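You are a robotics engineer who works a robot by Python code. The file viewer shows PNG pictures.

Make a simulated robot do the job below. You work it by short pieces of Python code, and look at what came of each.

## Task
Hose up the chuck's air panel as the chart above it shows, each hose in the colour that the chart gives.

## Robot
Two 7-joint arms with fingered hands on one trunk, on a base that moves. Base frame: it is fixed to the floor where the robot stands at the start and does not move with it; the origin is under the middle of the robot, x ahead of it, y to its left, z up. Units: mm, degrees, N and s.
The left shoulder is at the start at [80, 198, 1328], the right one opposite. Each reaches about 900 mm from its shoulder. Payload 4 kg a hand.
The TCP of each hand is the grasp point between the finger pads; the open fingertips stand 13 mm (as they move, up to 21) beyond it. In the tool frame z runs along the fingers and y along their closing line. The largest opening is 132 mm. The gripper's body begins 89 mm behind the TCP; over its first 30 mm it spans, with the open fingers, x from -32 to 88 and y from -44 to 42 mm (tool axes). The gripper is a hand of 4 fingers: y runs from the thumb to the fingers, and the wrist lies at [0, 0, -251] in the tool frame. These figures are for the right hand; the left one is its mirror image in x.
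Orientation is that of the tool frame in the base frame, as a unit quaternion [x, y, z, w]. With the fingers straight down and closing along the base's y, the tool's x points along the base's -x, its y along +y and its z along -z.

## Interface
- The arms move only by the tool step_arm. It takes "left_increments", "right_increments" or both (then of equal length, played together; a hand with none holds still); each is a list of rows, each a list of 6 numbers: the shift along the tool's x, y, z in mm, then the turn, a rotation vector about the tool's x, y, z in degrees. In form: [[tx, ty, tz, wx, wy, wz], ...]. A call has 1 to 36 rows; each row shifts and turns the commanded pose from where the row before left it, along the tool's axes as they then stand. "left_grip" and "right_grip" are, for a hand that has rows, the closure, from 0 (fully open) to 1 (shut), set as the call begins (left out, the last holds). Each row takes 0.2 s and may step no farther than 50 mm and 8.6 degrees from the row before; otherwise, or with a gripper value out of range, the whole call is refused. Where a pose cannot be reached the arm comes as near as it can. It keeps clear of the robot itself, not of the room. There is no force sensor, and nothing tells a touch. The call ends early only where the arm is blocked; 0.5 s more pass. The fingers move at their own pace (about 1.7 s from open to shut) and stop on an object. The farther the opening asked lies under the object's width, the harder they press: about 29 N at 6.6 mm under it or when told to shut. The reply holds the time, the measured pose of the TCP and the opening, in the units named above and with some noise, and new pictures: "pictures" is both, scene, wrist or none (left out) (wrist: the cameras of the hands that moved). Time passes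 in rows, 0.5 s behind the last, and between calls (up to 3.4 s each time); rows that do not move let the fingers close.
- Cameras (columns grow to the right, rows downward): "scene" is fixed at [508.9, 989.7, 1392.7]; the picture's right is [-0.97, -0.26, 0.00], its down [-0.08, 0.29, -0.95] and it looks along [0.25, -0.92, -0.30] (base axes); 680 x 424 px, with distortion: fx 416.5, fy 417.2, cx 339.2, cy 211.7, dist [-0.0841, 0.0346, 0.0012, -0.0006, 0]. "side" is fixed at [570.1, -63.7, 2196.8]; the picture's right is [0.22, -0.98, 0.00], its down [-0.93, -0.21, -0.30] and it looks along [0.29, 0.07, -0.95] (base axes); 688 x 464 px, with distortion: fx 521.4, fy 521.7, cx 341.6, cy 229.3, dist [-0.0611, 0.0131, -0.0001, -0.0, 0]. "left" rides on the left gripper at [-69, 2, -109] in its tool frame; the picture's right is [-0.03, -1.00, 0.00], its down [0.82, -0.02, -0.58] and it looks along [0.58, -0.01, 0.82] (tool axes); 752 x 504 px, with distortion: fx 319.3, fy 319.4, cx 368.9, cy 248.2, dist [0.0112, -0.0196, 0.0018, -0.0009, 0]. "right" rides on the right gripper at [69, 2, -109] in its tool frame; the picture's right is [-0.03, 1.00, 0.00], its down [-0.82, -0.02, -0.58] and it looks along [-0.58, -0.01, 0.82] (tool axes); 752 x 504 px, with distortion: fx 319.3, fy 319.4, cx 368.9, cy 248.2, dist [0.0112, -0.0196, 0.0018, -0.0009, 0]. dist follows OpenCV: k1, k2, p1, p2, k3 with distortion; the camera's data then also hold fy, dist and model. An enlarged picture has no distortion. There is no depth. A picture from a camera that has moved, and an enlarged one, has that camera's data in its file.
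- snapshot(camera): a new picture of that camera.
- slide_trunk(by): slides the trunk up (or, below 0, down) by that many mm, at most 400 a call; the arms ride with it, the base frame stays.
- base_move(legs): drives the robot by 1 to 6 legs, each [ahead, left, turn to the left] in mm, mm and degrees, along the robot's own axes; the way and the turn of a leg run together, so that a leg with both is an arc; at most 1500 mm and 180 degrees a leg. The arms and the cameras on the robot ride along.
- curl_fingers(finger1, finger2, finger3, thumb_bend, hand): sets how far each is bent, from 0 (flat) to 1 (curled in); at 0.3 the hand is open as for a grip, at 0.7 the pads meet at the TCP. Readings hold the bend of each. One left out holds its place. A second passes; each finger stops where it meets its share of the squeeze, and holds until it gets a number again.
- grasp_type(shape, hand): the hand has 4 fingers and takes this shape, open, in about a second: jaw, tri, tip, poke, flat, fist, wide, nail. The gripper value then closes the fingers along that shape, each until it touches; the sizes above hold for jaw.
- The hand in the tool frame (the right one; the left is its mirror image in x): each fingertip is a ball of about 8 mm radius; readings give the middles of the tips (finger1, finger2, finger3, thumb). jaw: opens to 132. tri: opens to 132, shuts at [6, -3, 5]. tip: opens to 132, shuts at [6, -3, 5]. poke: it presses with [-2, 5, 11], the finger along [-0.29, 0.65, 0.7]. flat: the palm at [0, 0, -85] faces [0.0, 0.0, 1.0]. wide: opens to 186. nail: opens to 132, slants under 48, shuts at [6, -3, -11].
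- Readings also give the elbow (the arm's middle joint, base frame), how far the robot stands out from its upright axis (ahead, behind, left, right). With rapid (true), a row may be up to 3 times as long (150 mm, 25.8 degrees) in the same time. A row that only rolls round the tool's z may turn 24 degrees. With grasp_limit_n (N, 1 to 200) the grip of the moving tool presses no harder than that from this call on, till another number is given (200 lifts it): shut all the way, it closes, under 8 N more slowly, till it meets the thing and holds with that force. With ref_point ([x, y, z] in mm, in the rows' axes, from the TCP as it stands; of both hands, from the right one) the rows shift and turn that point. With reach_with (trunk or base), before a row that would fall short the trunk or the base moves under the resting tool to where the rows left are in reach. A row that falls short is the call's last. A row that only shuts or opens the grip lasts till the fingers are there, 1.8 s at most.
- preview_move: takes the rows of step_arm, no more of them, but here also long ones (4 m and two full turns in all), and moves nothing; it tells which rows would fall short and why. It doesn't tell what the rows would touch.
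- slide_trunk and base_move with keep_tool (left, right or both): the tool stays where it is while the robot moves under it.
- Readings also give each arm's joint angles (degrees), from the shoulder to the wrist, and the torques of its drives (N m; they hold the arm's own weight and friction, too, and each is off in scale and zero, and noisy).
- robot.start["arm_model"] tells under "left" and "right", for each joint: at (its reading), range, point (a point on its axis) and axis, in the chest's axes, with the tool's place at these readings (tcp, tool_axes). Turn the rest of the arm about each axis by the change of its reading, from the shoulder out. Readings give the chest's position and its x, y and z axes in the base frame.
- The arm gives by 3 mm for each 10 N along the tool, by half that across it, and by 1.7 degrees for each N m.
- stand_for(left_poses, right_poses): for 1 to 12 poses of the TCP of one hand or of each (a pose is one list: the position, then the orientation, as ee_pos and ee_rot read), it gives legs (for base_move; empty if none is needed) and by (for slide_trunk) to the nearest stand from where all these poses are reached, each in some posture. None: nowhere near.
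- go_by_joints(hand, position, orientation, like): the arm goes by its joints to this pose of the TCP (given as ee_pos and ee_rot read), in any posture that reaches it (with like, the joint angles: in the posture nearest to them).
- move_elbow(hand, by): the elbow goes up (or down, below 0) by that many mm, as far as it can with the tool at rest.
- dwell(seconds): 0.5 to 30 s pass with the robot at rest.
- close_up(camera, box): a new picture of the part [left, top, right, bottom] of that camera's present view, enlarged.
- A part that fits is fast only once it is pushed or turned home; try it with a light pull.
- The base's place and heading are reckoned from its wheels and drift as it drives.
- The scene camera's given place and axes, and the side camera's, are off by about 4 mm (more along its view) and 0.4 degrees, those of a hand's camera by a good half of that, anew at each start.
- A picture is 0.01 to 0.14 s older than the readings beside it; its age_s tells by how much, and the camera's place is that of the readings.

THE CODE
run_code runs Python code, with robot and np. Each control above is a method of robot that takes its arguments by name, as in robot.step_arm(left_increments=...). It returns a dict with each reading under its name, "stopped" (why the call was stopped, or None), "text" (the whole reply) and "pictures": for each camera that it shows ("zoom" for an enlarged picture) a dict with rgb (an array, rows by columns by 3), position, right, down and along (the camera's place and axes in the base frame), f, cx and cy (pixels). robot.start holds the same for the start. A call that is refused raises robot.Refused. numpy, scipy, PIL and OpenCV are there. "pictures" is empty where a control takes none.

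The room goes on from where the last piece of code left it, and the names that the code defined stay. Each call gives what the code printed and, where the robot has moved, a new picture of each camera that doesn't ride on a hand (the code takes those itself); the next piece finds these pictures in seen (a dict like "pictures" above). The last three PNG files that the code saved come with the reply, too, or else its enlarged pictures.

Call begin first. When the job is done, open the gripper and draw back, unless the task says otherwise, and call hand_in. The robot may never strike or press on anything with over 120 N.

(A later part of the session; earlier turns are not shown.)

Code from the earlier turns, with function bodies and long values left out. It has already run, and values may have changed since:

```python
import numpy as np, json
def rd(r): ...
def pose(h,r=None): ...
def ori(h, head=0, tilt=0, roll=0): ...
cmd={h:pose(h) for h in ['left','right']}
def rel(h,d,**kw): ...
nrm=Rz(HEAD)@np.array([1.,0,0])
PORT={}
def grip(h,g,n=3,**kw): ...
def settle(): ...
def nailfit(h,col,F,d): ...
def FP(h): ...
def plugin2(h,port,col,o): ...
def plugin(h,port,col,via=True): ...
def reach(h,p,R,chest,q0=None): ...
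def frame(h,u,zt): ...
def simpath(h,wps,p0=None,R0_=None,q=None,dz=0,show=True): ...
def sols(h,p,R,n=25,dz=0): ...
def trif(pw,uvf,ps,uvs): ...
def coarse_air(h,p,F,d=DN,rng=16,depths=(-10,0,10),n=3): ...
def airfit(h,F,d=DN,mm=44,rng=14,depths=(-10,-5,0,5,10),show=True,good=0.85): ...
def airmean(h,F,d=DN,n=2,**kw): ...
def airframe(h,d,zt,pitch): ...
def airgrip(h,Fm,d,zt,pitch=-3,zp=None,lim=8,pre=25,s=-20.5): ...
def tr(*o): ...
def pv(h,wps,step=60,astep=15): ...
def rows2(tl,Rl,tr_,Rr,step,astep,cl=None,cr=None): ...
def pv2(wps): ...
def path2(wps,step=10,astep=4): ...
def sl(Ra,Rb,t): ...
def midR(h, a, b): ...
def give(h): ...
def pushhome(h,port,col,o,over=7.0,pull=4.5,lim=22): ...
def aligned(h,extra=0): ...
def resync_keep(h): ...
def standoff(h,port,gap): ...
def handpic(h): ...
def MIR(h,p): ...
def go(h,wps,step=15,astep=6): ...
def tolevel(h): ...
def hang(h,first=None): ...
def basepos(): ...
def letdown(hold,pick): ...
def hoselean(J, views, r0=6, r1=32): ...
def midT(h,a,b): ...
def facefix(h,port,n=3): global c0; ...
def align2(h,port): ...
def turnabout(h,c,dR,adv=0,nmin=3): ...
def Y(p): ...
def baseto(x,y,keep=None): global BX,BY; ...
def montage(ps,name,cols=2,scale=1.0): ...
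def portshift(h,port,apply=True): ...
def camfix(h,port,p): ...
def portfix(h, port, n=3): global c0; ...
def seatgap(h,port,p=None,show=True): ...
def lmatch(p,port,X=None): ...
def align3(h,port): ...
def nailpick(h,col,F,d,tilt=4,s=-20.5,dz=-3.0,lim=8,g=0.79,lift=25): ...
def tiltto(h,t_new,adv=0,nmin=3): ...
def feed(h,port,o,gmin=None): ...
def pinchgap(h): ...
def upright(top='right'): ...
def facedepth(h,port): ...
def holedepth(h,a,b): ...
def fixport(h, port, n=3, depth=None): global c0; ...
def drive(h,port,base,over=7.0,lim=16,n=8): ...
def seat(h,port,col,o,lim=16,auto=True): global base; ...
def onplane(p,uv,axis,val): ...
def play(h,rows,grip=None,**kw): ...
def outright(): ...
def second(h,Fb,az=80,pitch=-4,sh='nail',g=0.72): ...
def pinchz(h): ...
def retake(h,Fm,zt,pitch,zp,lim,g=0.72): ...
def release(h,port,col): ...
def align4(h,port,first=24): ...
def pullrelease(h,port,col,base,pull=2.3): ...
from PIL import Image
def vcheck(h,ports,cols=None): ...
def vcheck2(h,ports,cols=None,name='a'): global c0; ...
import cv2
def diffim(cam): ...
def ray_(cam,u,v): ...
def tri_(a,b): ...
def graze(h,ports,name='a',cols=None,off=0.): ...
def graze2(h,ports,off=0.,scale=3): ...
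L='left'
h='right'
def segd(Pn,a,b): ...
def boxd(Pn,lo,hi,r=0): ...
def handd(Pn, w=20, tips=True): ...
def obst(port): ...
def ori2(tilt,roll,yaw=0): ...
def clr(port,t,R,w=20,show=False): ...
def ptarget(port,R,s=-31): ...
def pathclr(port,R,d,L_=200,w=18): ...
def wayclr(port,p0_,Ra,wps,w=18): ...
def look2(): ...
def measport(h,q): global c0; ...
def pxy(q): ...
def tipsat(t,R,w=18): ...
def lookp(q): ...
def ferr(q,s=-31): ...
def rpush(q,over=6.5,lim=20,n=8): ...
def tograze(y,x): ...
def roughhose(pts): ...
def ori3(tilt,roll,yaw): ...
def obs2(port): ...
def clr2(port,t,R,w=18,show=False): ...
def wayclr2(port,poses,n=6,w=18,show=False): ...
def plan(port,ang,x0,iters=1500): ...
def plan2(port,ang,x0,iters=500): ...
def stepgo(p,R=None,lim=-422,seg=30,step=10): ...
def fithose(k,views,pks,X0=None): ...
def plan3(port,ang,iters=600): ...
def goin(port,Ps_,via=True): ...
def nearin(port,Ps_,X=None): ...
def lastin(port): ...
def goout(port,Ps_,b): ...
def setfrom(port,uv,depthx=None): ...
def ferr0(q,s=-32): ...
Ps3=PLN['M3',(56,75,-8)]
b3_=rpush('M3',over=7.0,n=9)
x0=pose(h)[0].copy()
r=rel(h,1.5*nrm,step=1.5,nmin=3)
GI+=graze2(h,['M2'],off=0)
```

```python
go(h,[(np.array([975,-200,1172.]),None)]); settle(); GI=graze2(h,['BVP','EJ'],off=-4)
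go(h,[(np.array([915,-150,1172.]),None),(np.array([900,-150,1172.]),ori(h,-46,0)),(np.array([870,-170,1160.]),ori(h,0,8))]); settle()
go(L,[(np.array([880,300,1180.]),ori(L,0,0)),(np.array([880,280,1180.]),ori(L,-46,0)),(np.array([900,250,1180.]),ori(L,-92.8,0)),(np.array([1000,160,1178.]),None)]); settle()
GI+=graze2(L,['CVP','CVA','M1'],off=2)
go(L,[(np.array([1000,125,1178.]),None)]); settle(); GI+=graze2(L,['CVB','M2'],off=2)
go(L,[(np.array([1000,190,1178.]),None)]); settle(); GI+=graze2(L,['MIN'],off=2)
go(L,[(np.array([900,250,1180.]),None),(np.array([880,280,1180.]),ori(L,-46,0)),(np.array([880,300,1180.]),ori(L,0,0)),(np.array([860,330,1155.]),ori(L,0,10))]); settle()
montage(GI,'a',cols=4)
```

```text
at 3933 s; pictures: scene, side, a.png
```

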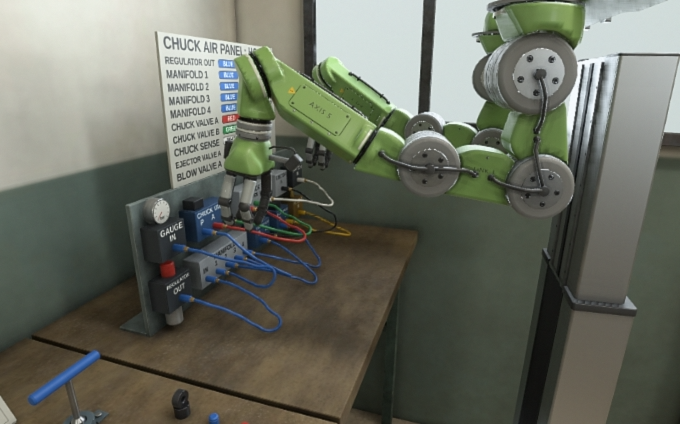

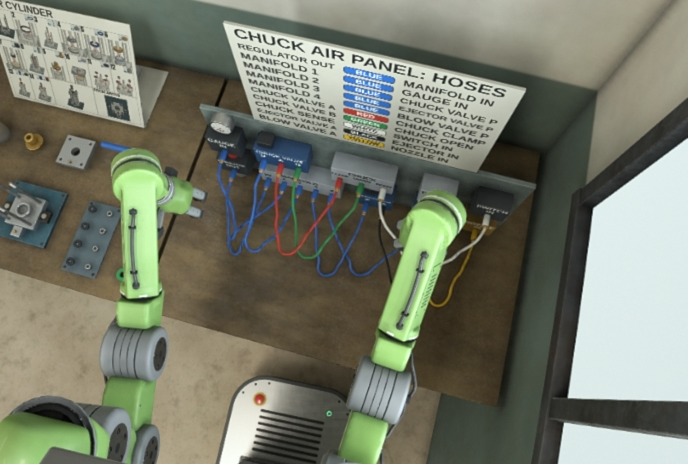

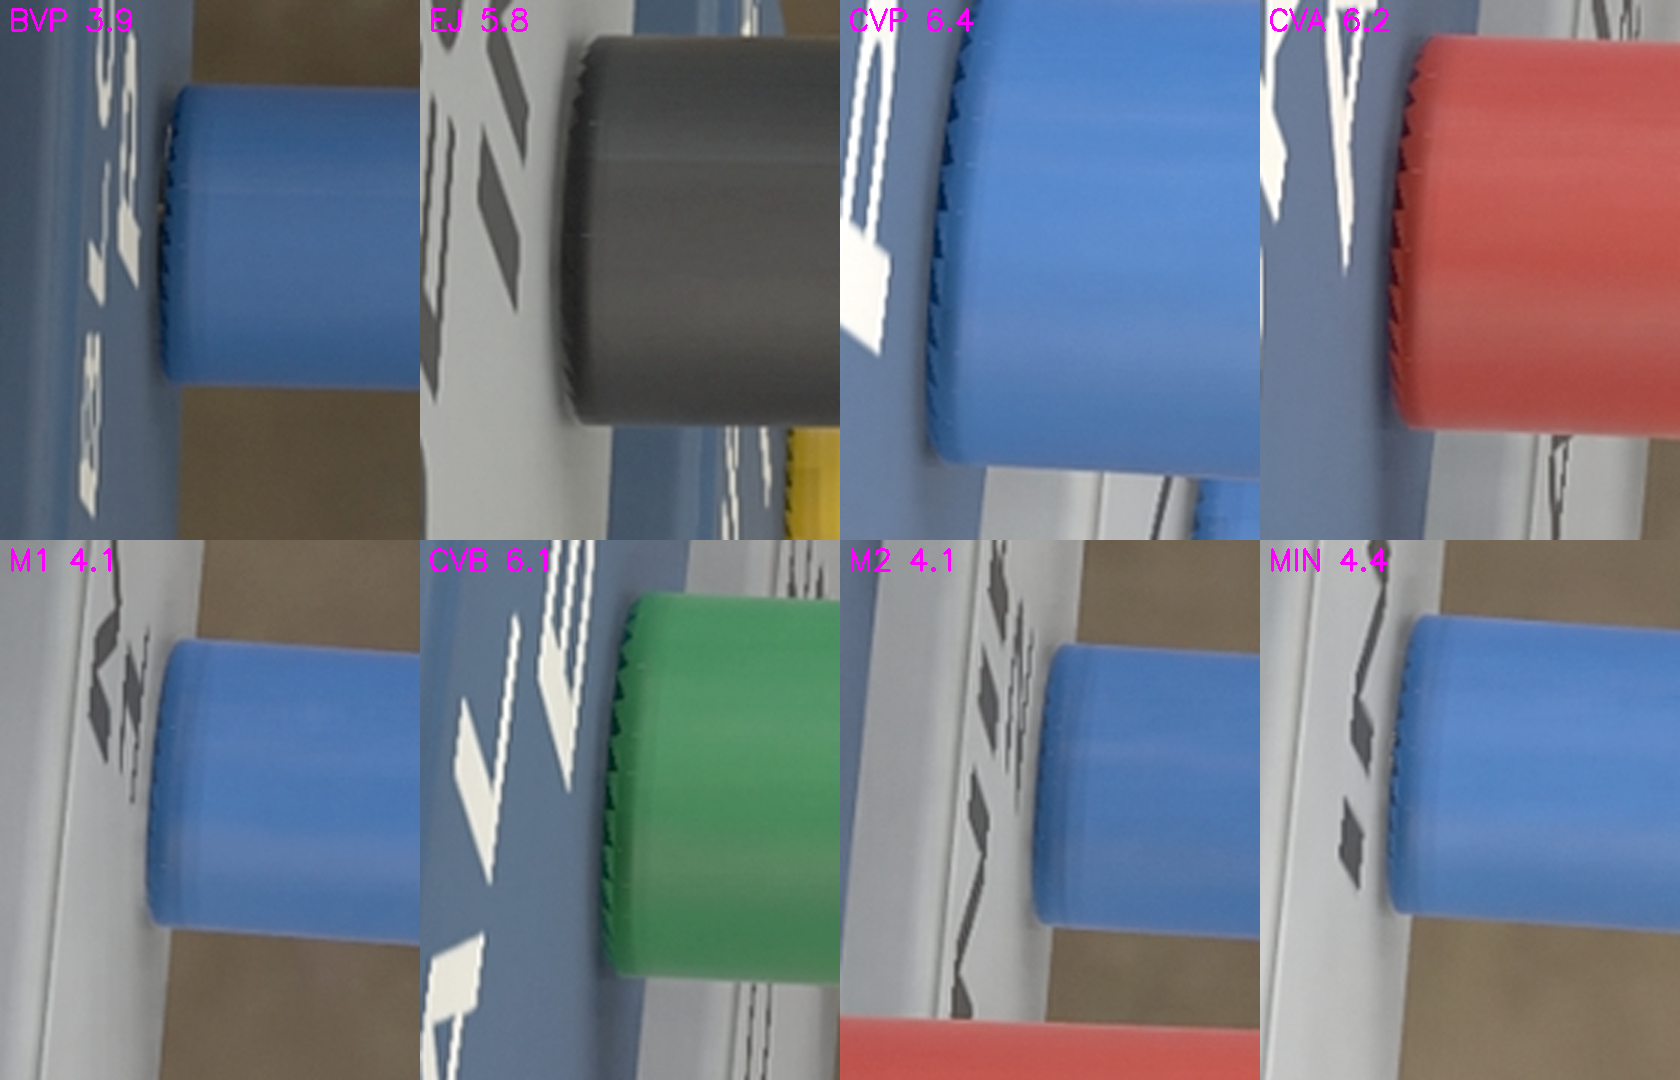

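```python
baseto(90,90)
grip('right',0.0,3,grasp_limit_n=200); grip('left',0.0,3,grasp_limit_n=200)
r=rd(robot.dwell(seconds=10)); print(r['left_width'],r['right_width'],r['left_ee_pos'],r['right_ee_pos'])
a=robot.close_up(camera='scene',box=[140,25,300,195])['pictures']['zoom']['rgb']
b=robot.close_up(camera='side',box=[215,15,535,185])['pictures']['zoom']['rgb']
montage([a,b],'a',cols=2)
c=robot.close_up(camera='side',box=[195,105,365,290])['pictures']['zoom']['rgb']
d=robot.close_up(camera='side',box=[340,140,540,320])['pictures']['zoom']['rgb']
e=robot.close_up(camera='scene',box=[120,155,365,340])['pictures']['zoom']['rgb']
montage([c,d,e],'b',cols=3)
Image.fromarray(cv2.resize(diffim('side'),None,fx=2,fy=2,interpolation=cv2.INTER_CUBIC)).save('c.png')
```

```text
base [98.1 91.1 -0.4] None
132.1 130.3 [641.1, 327.7, 1155.7] [647.0, -170.6, 1162.7]
at 3951 s; pictures: scene, side, a.png, b.png, c.png
```

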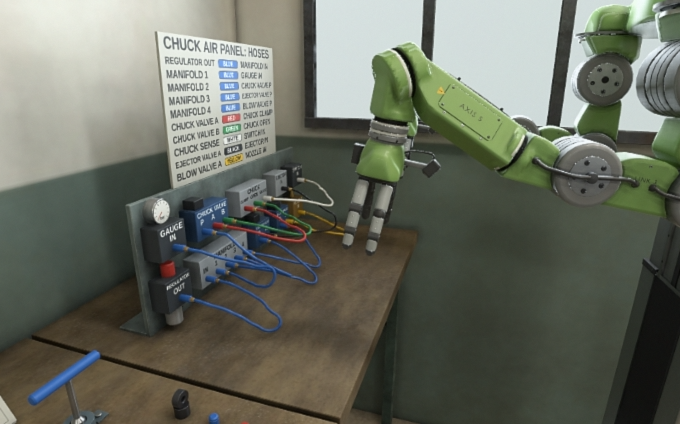

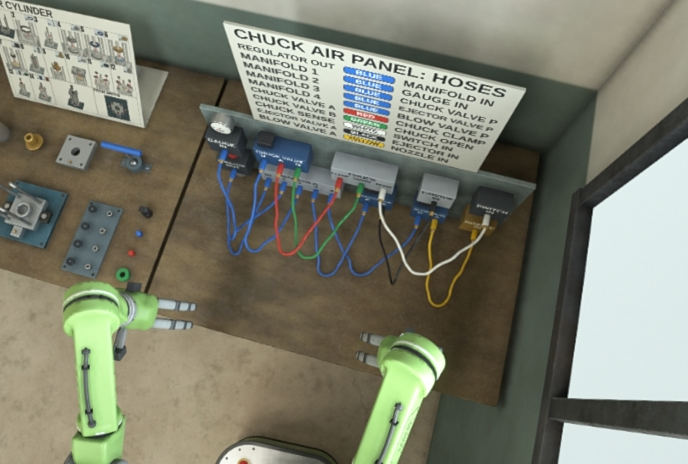

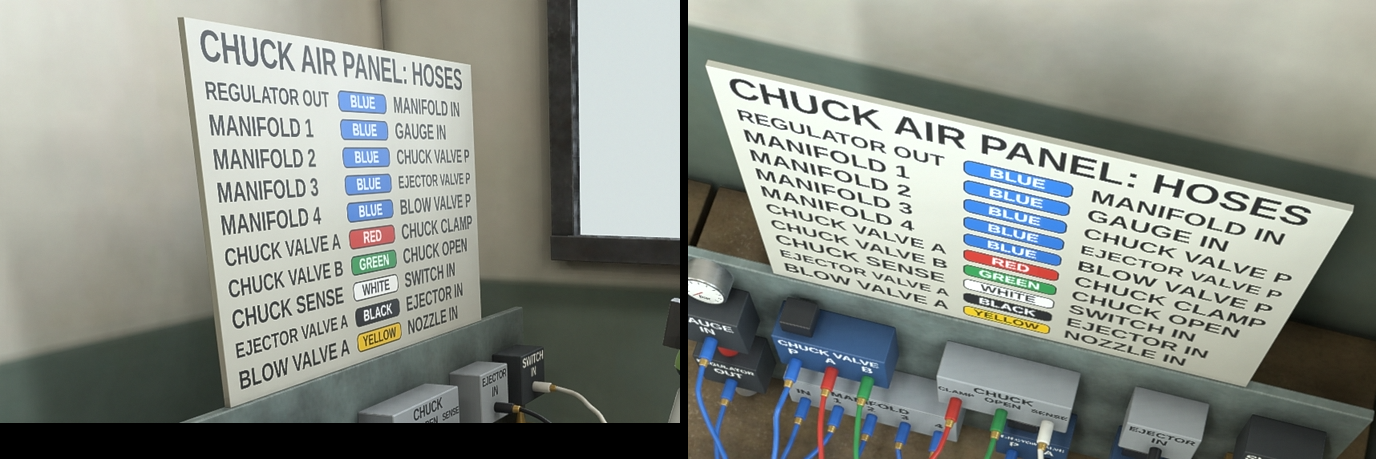

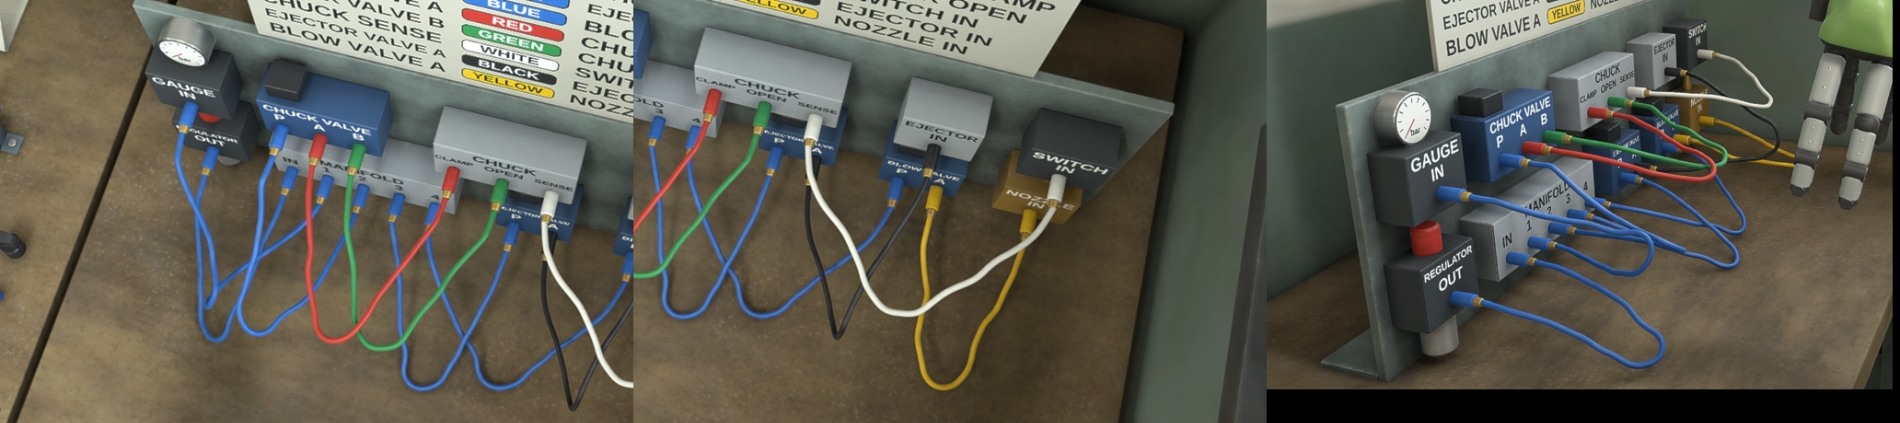

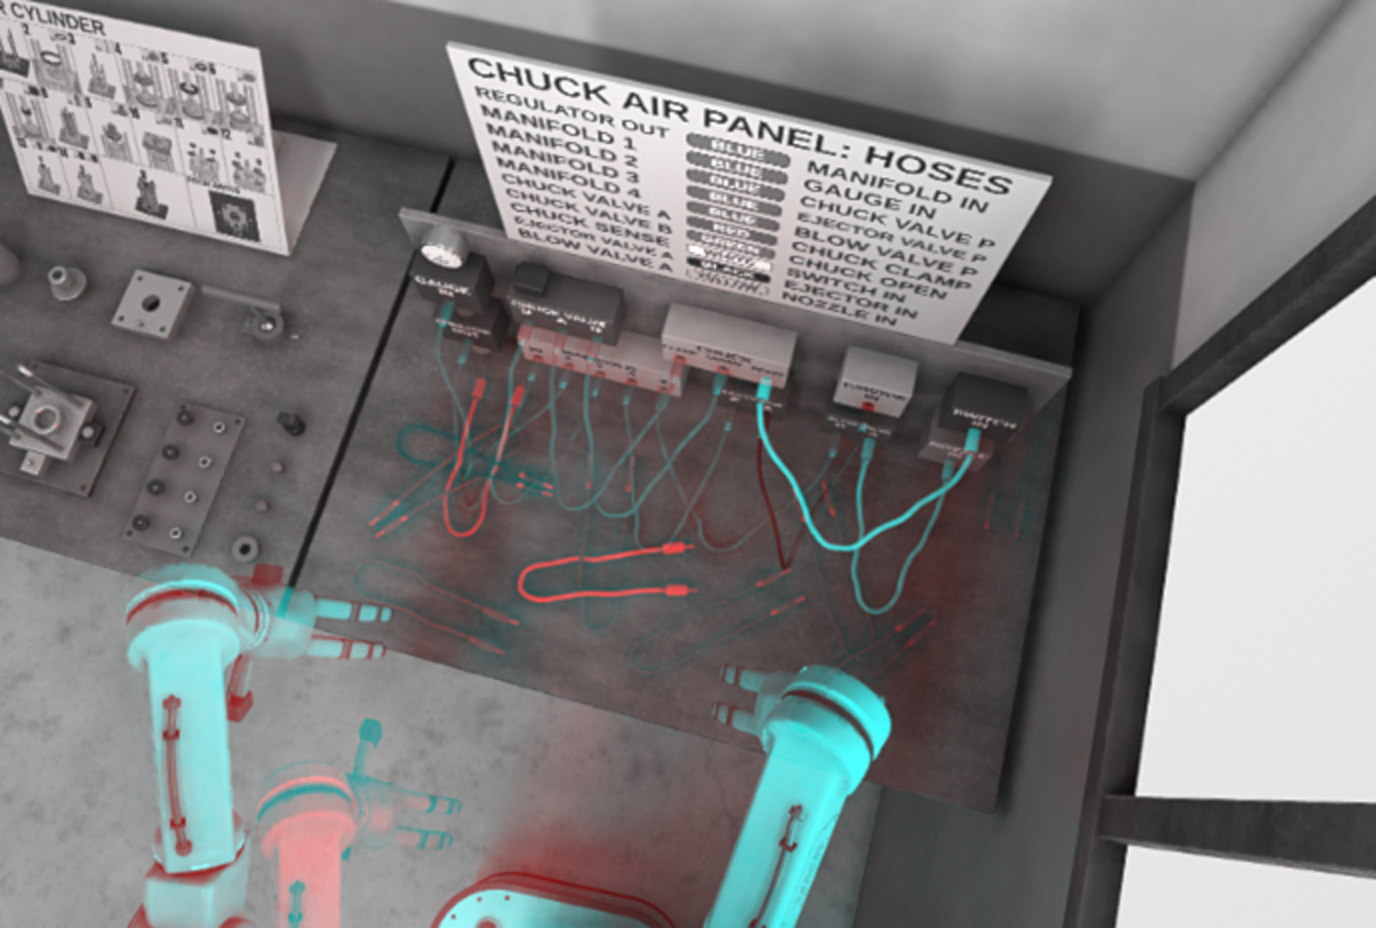

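Request:
hand_in()

```text
Handed in.
```

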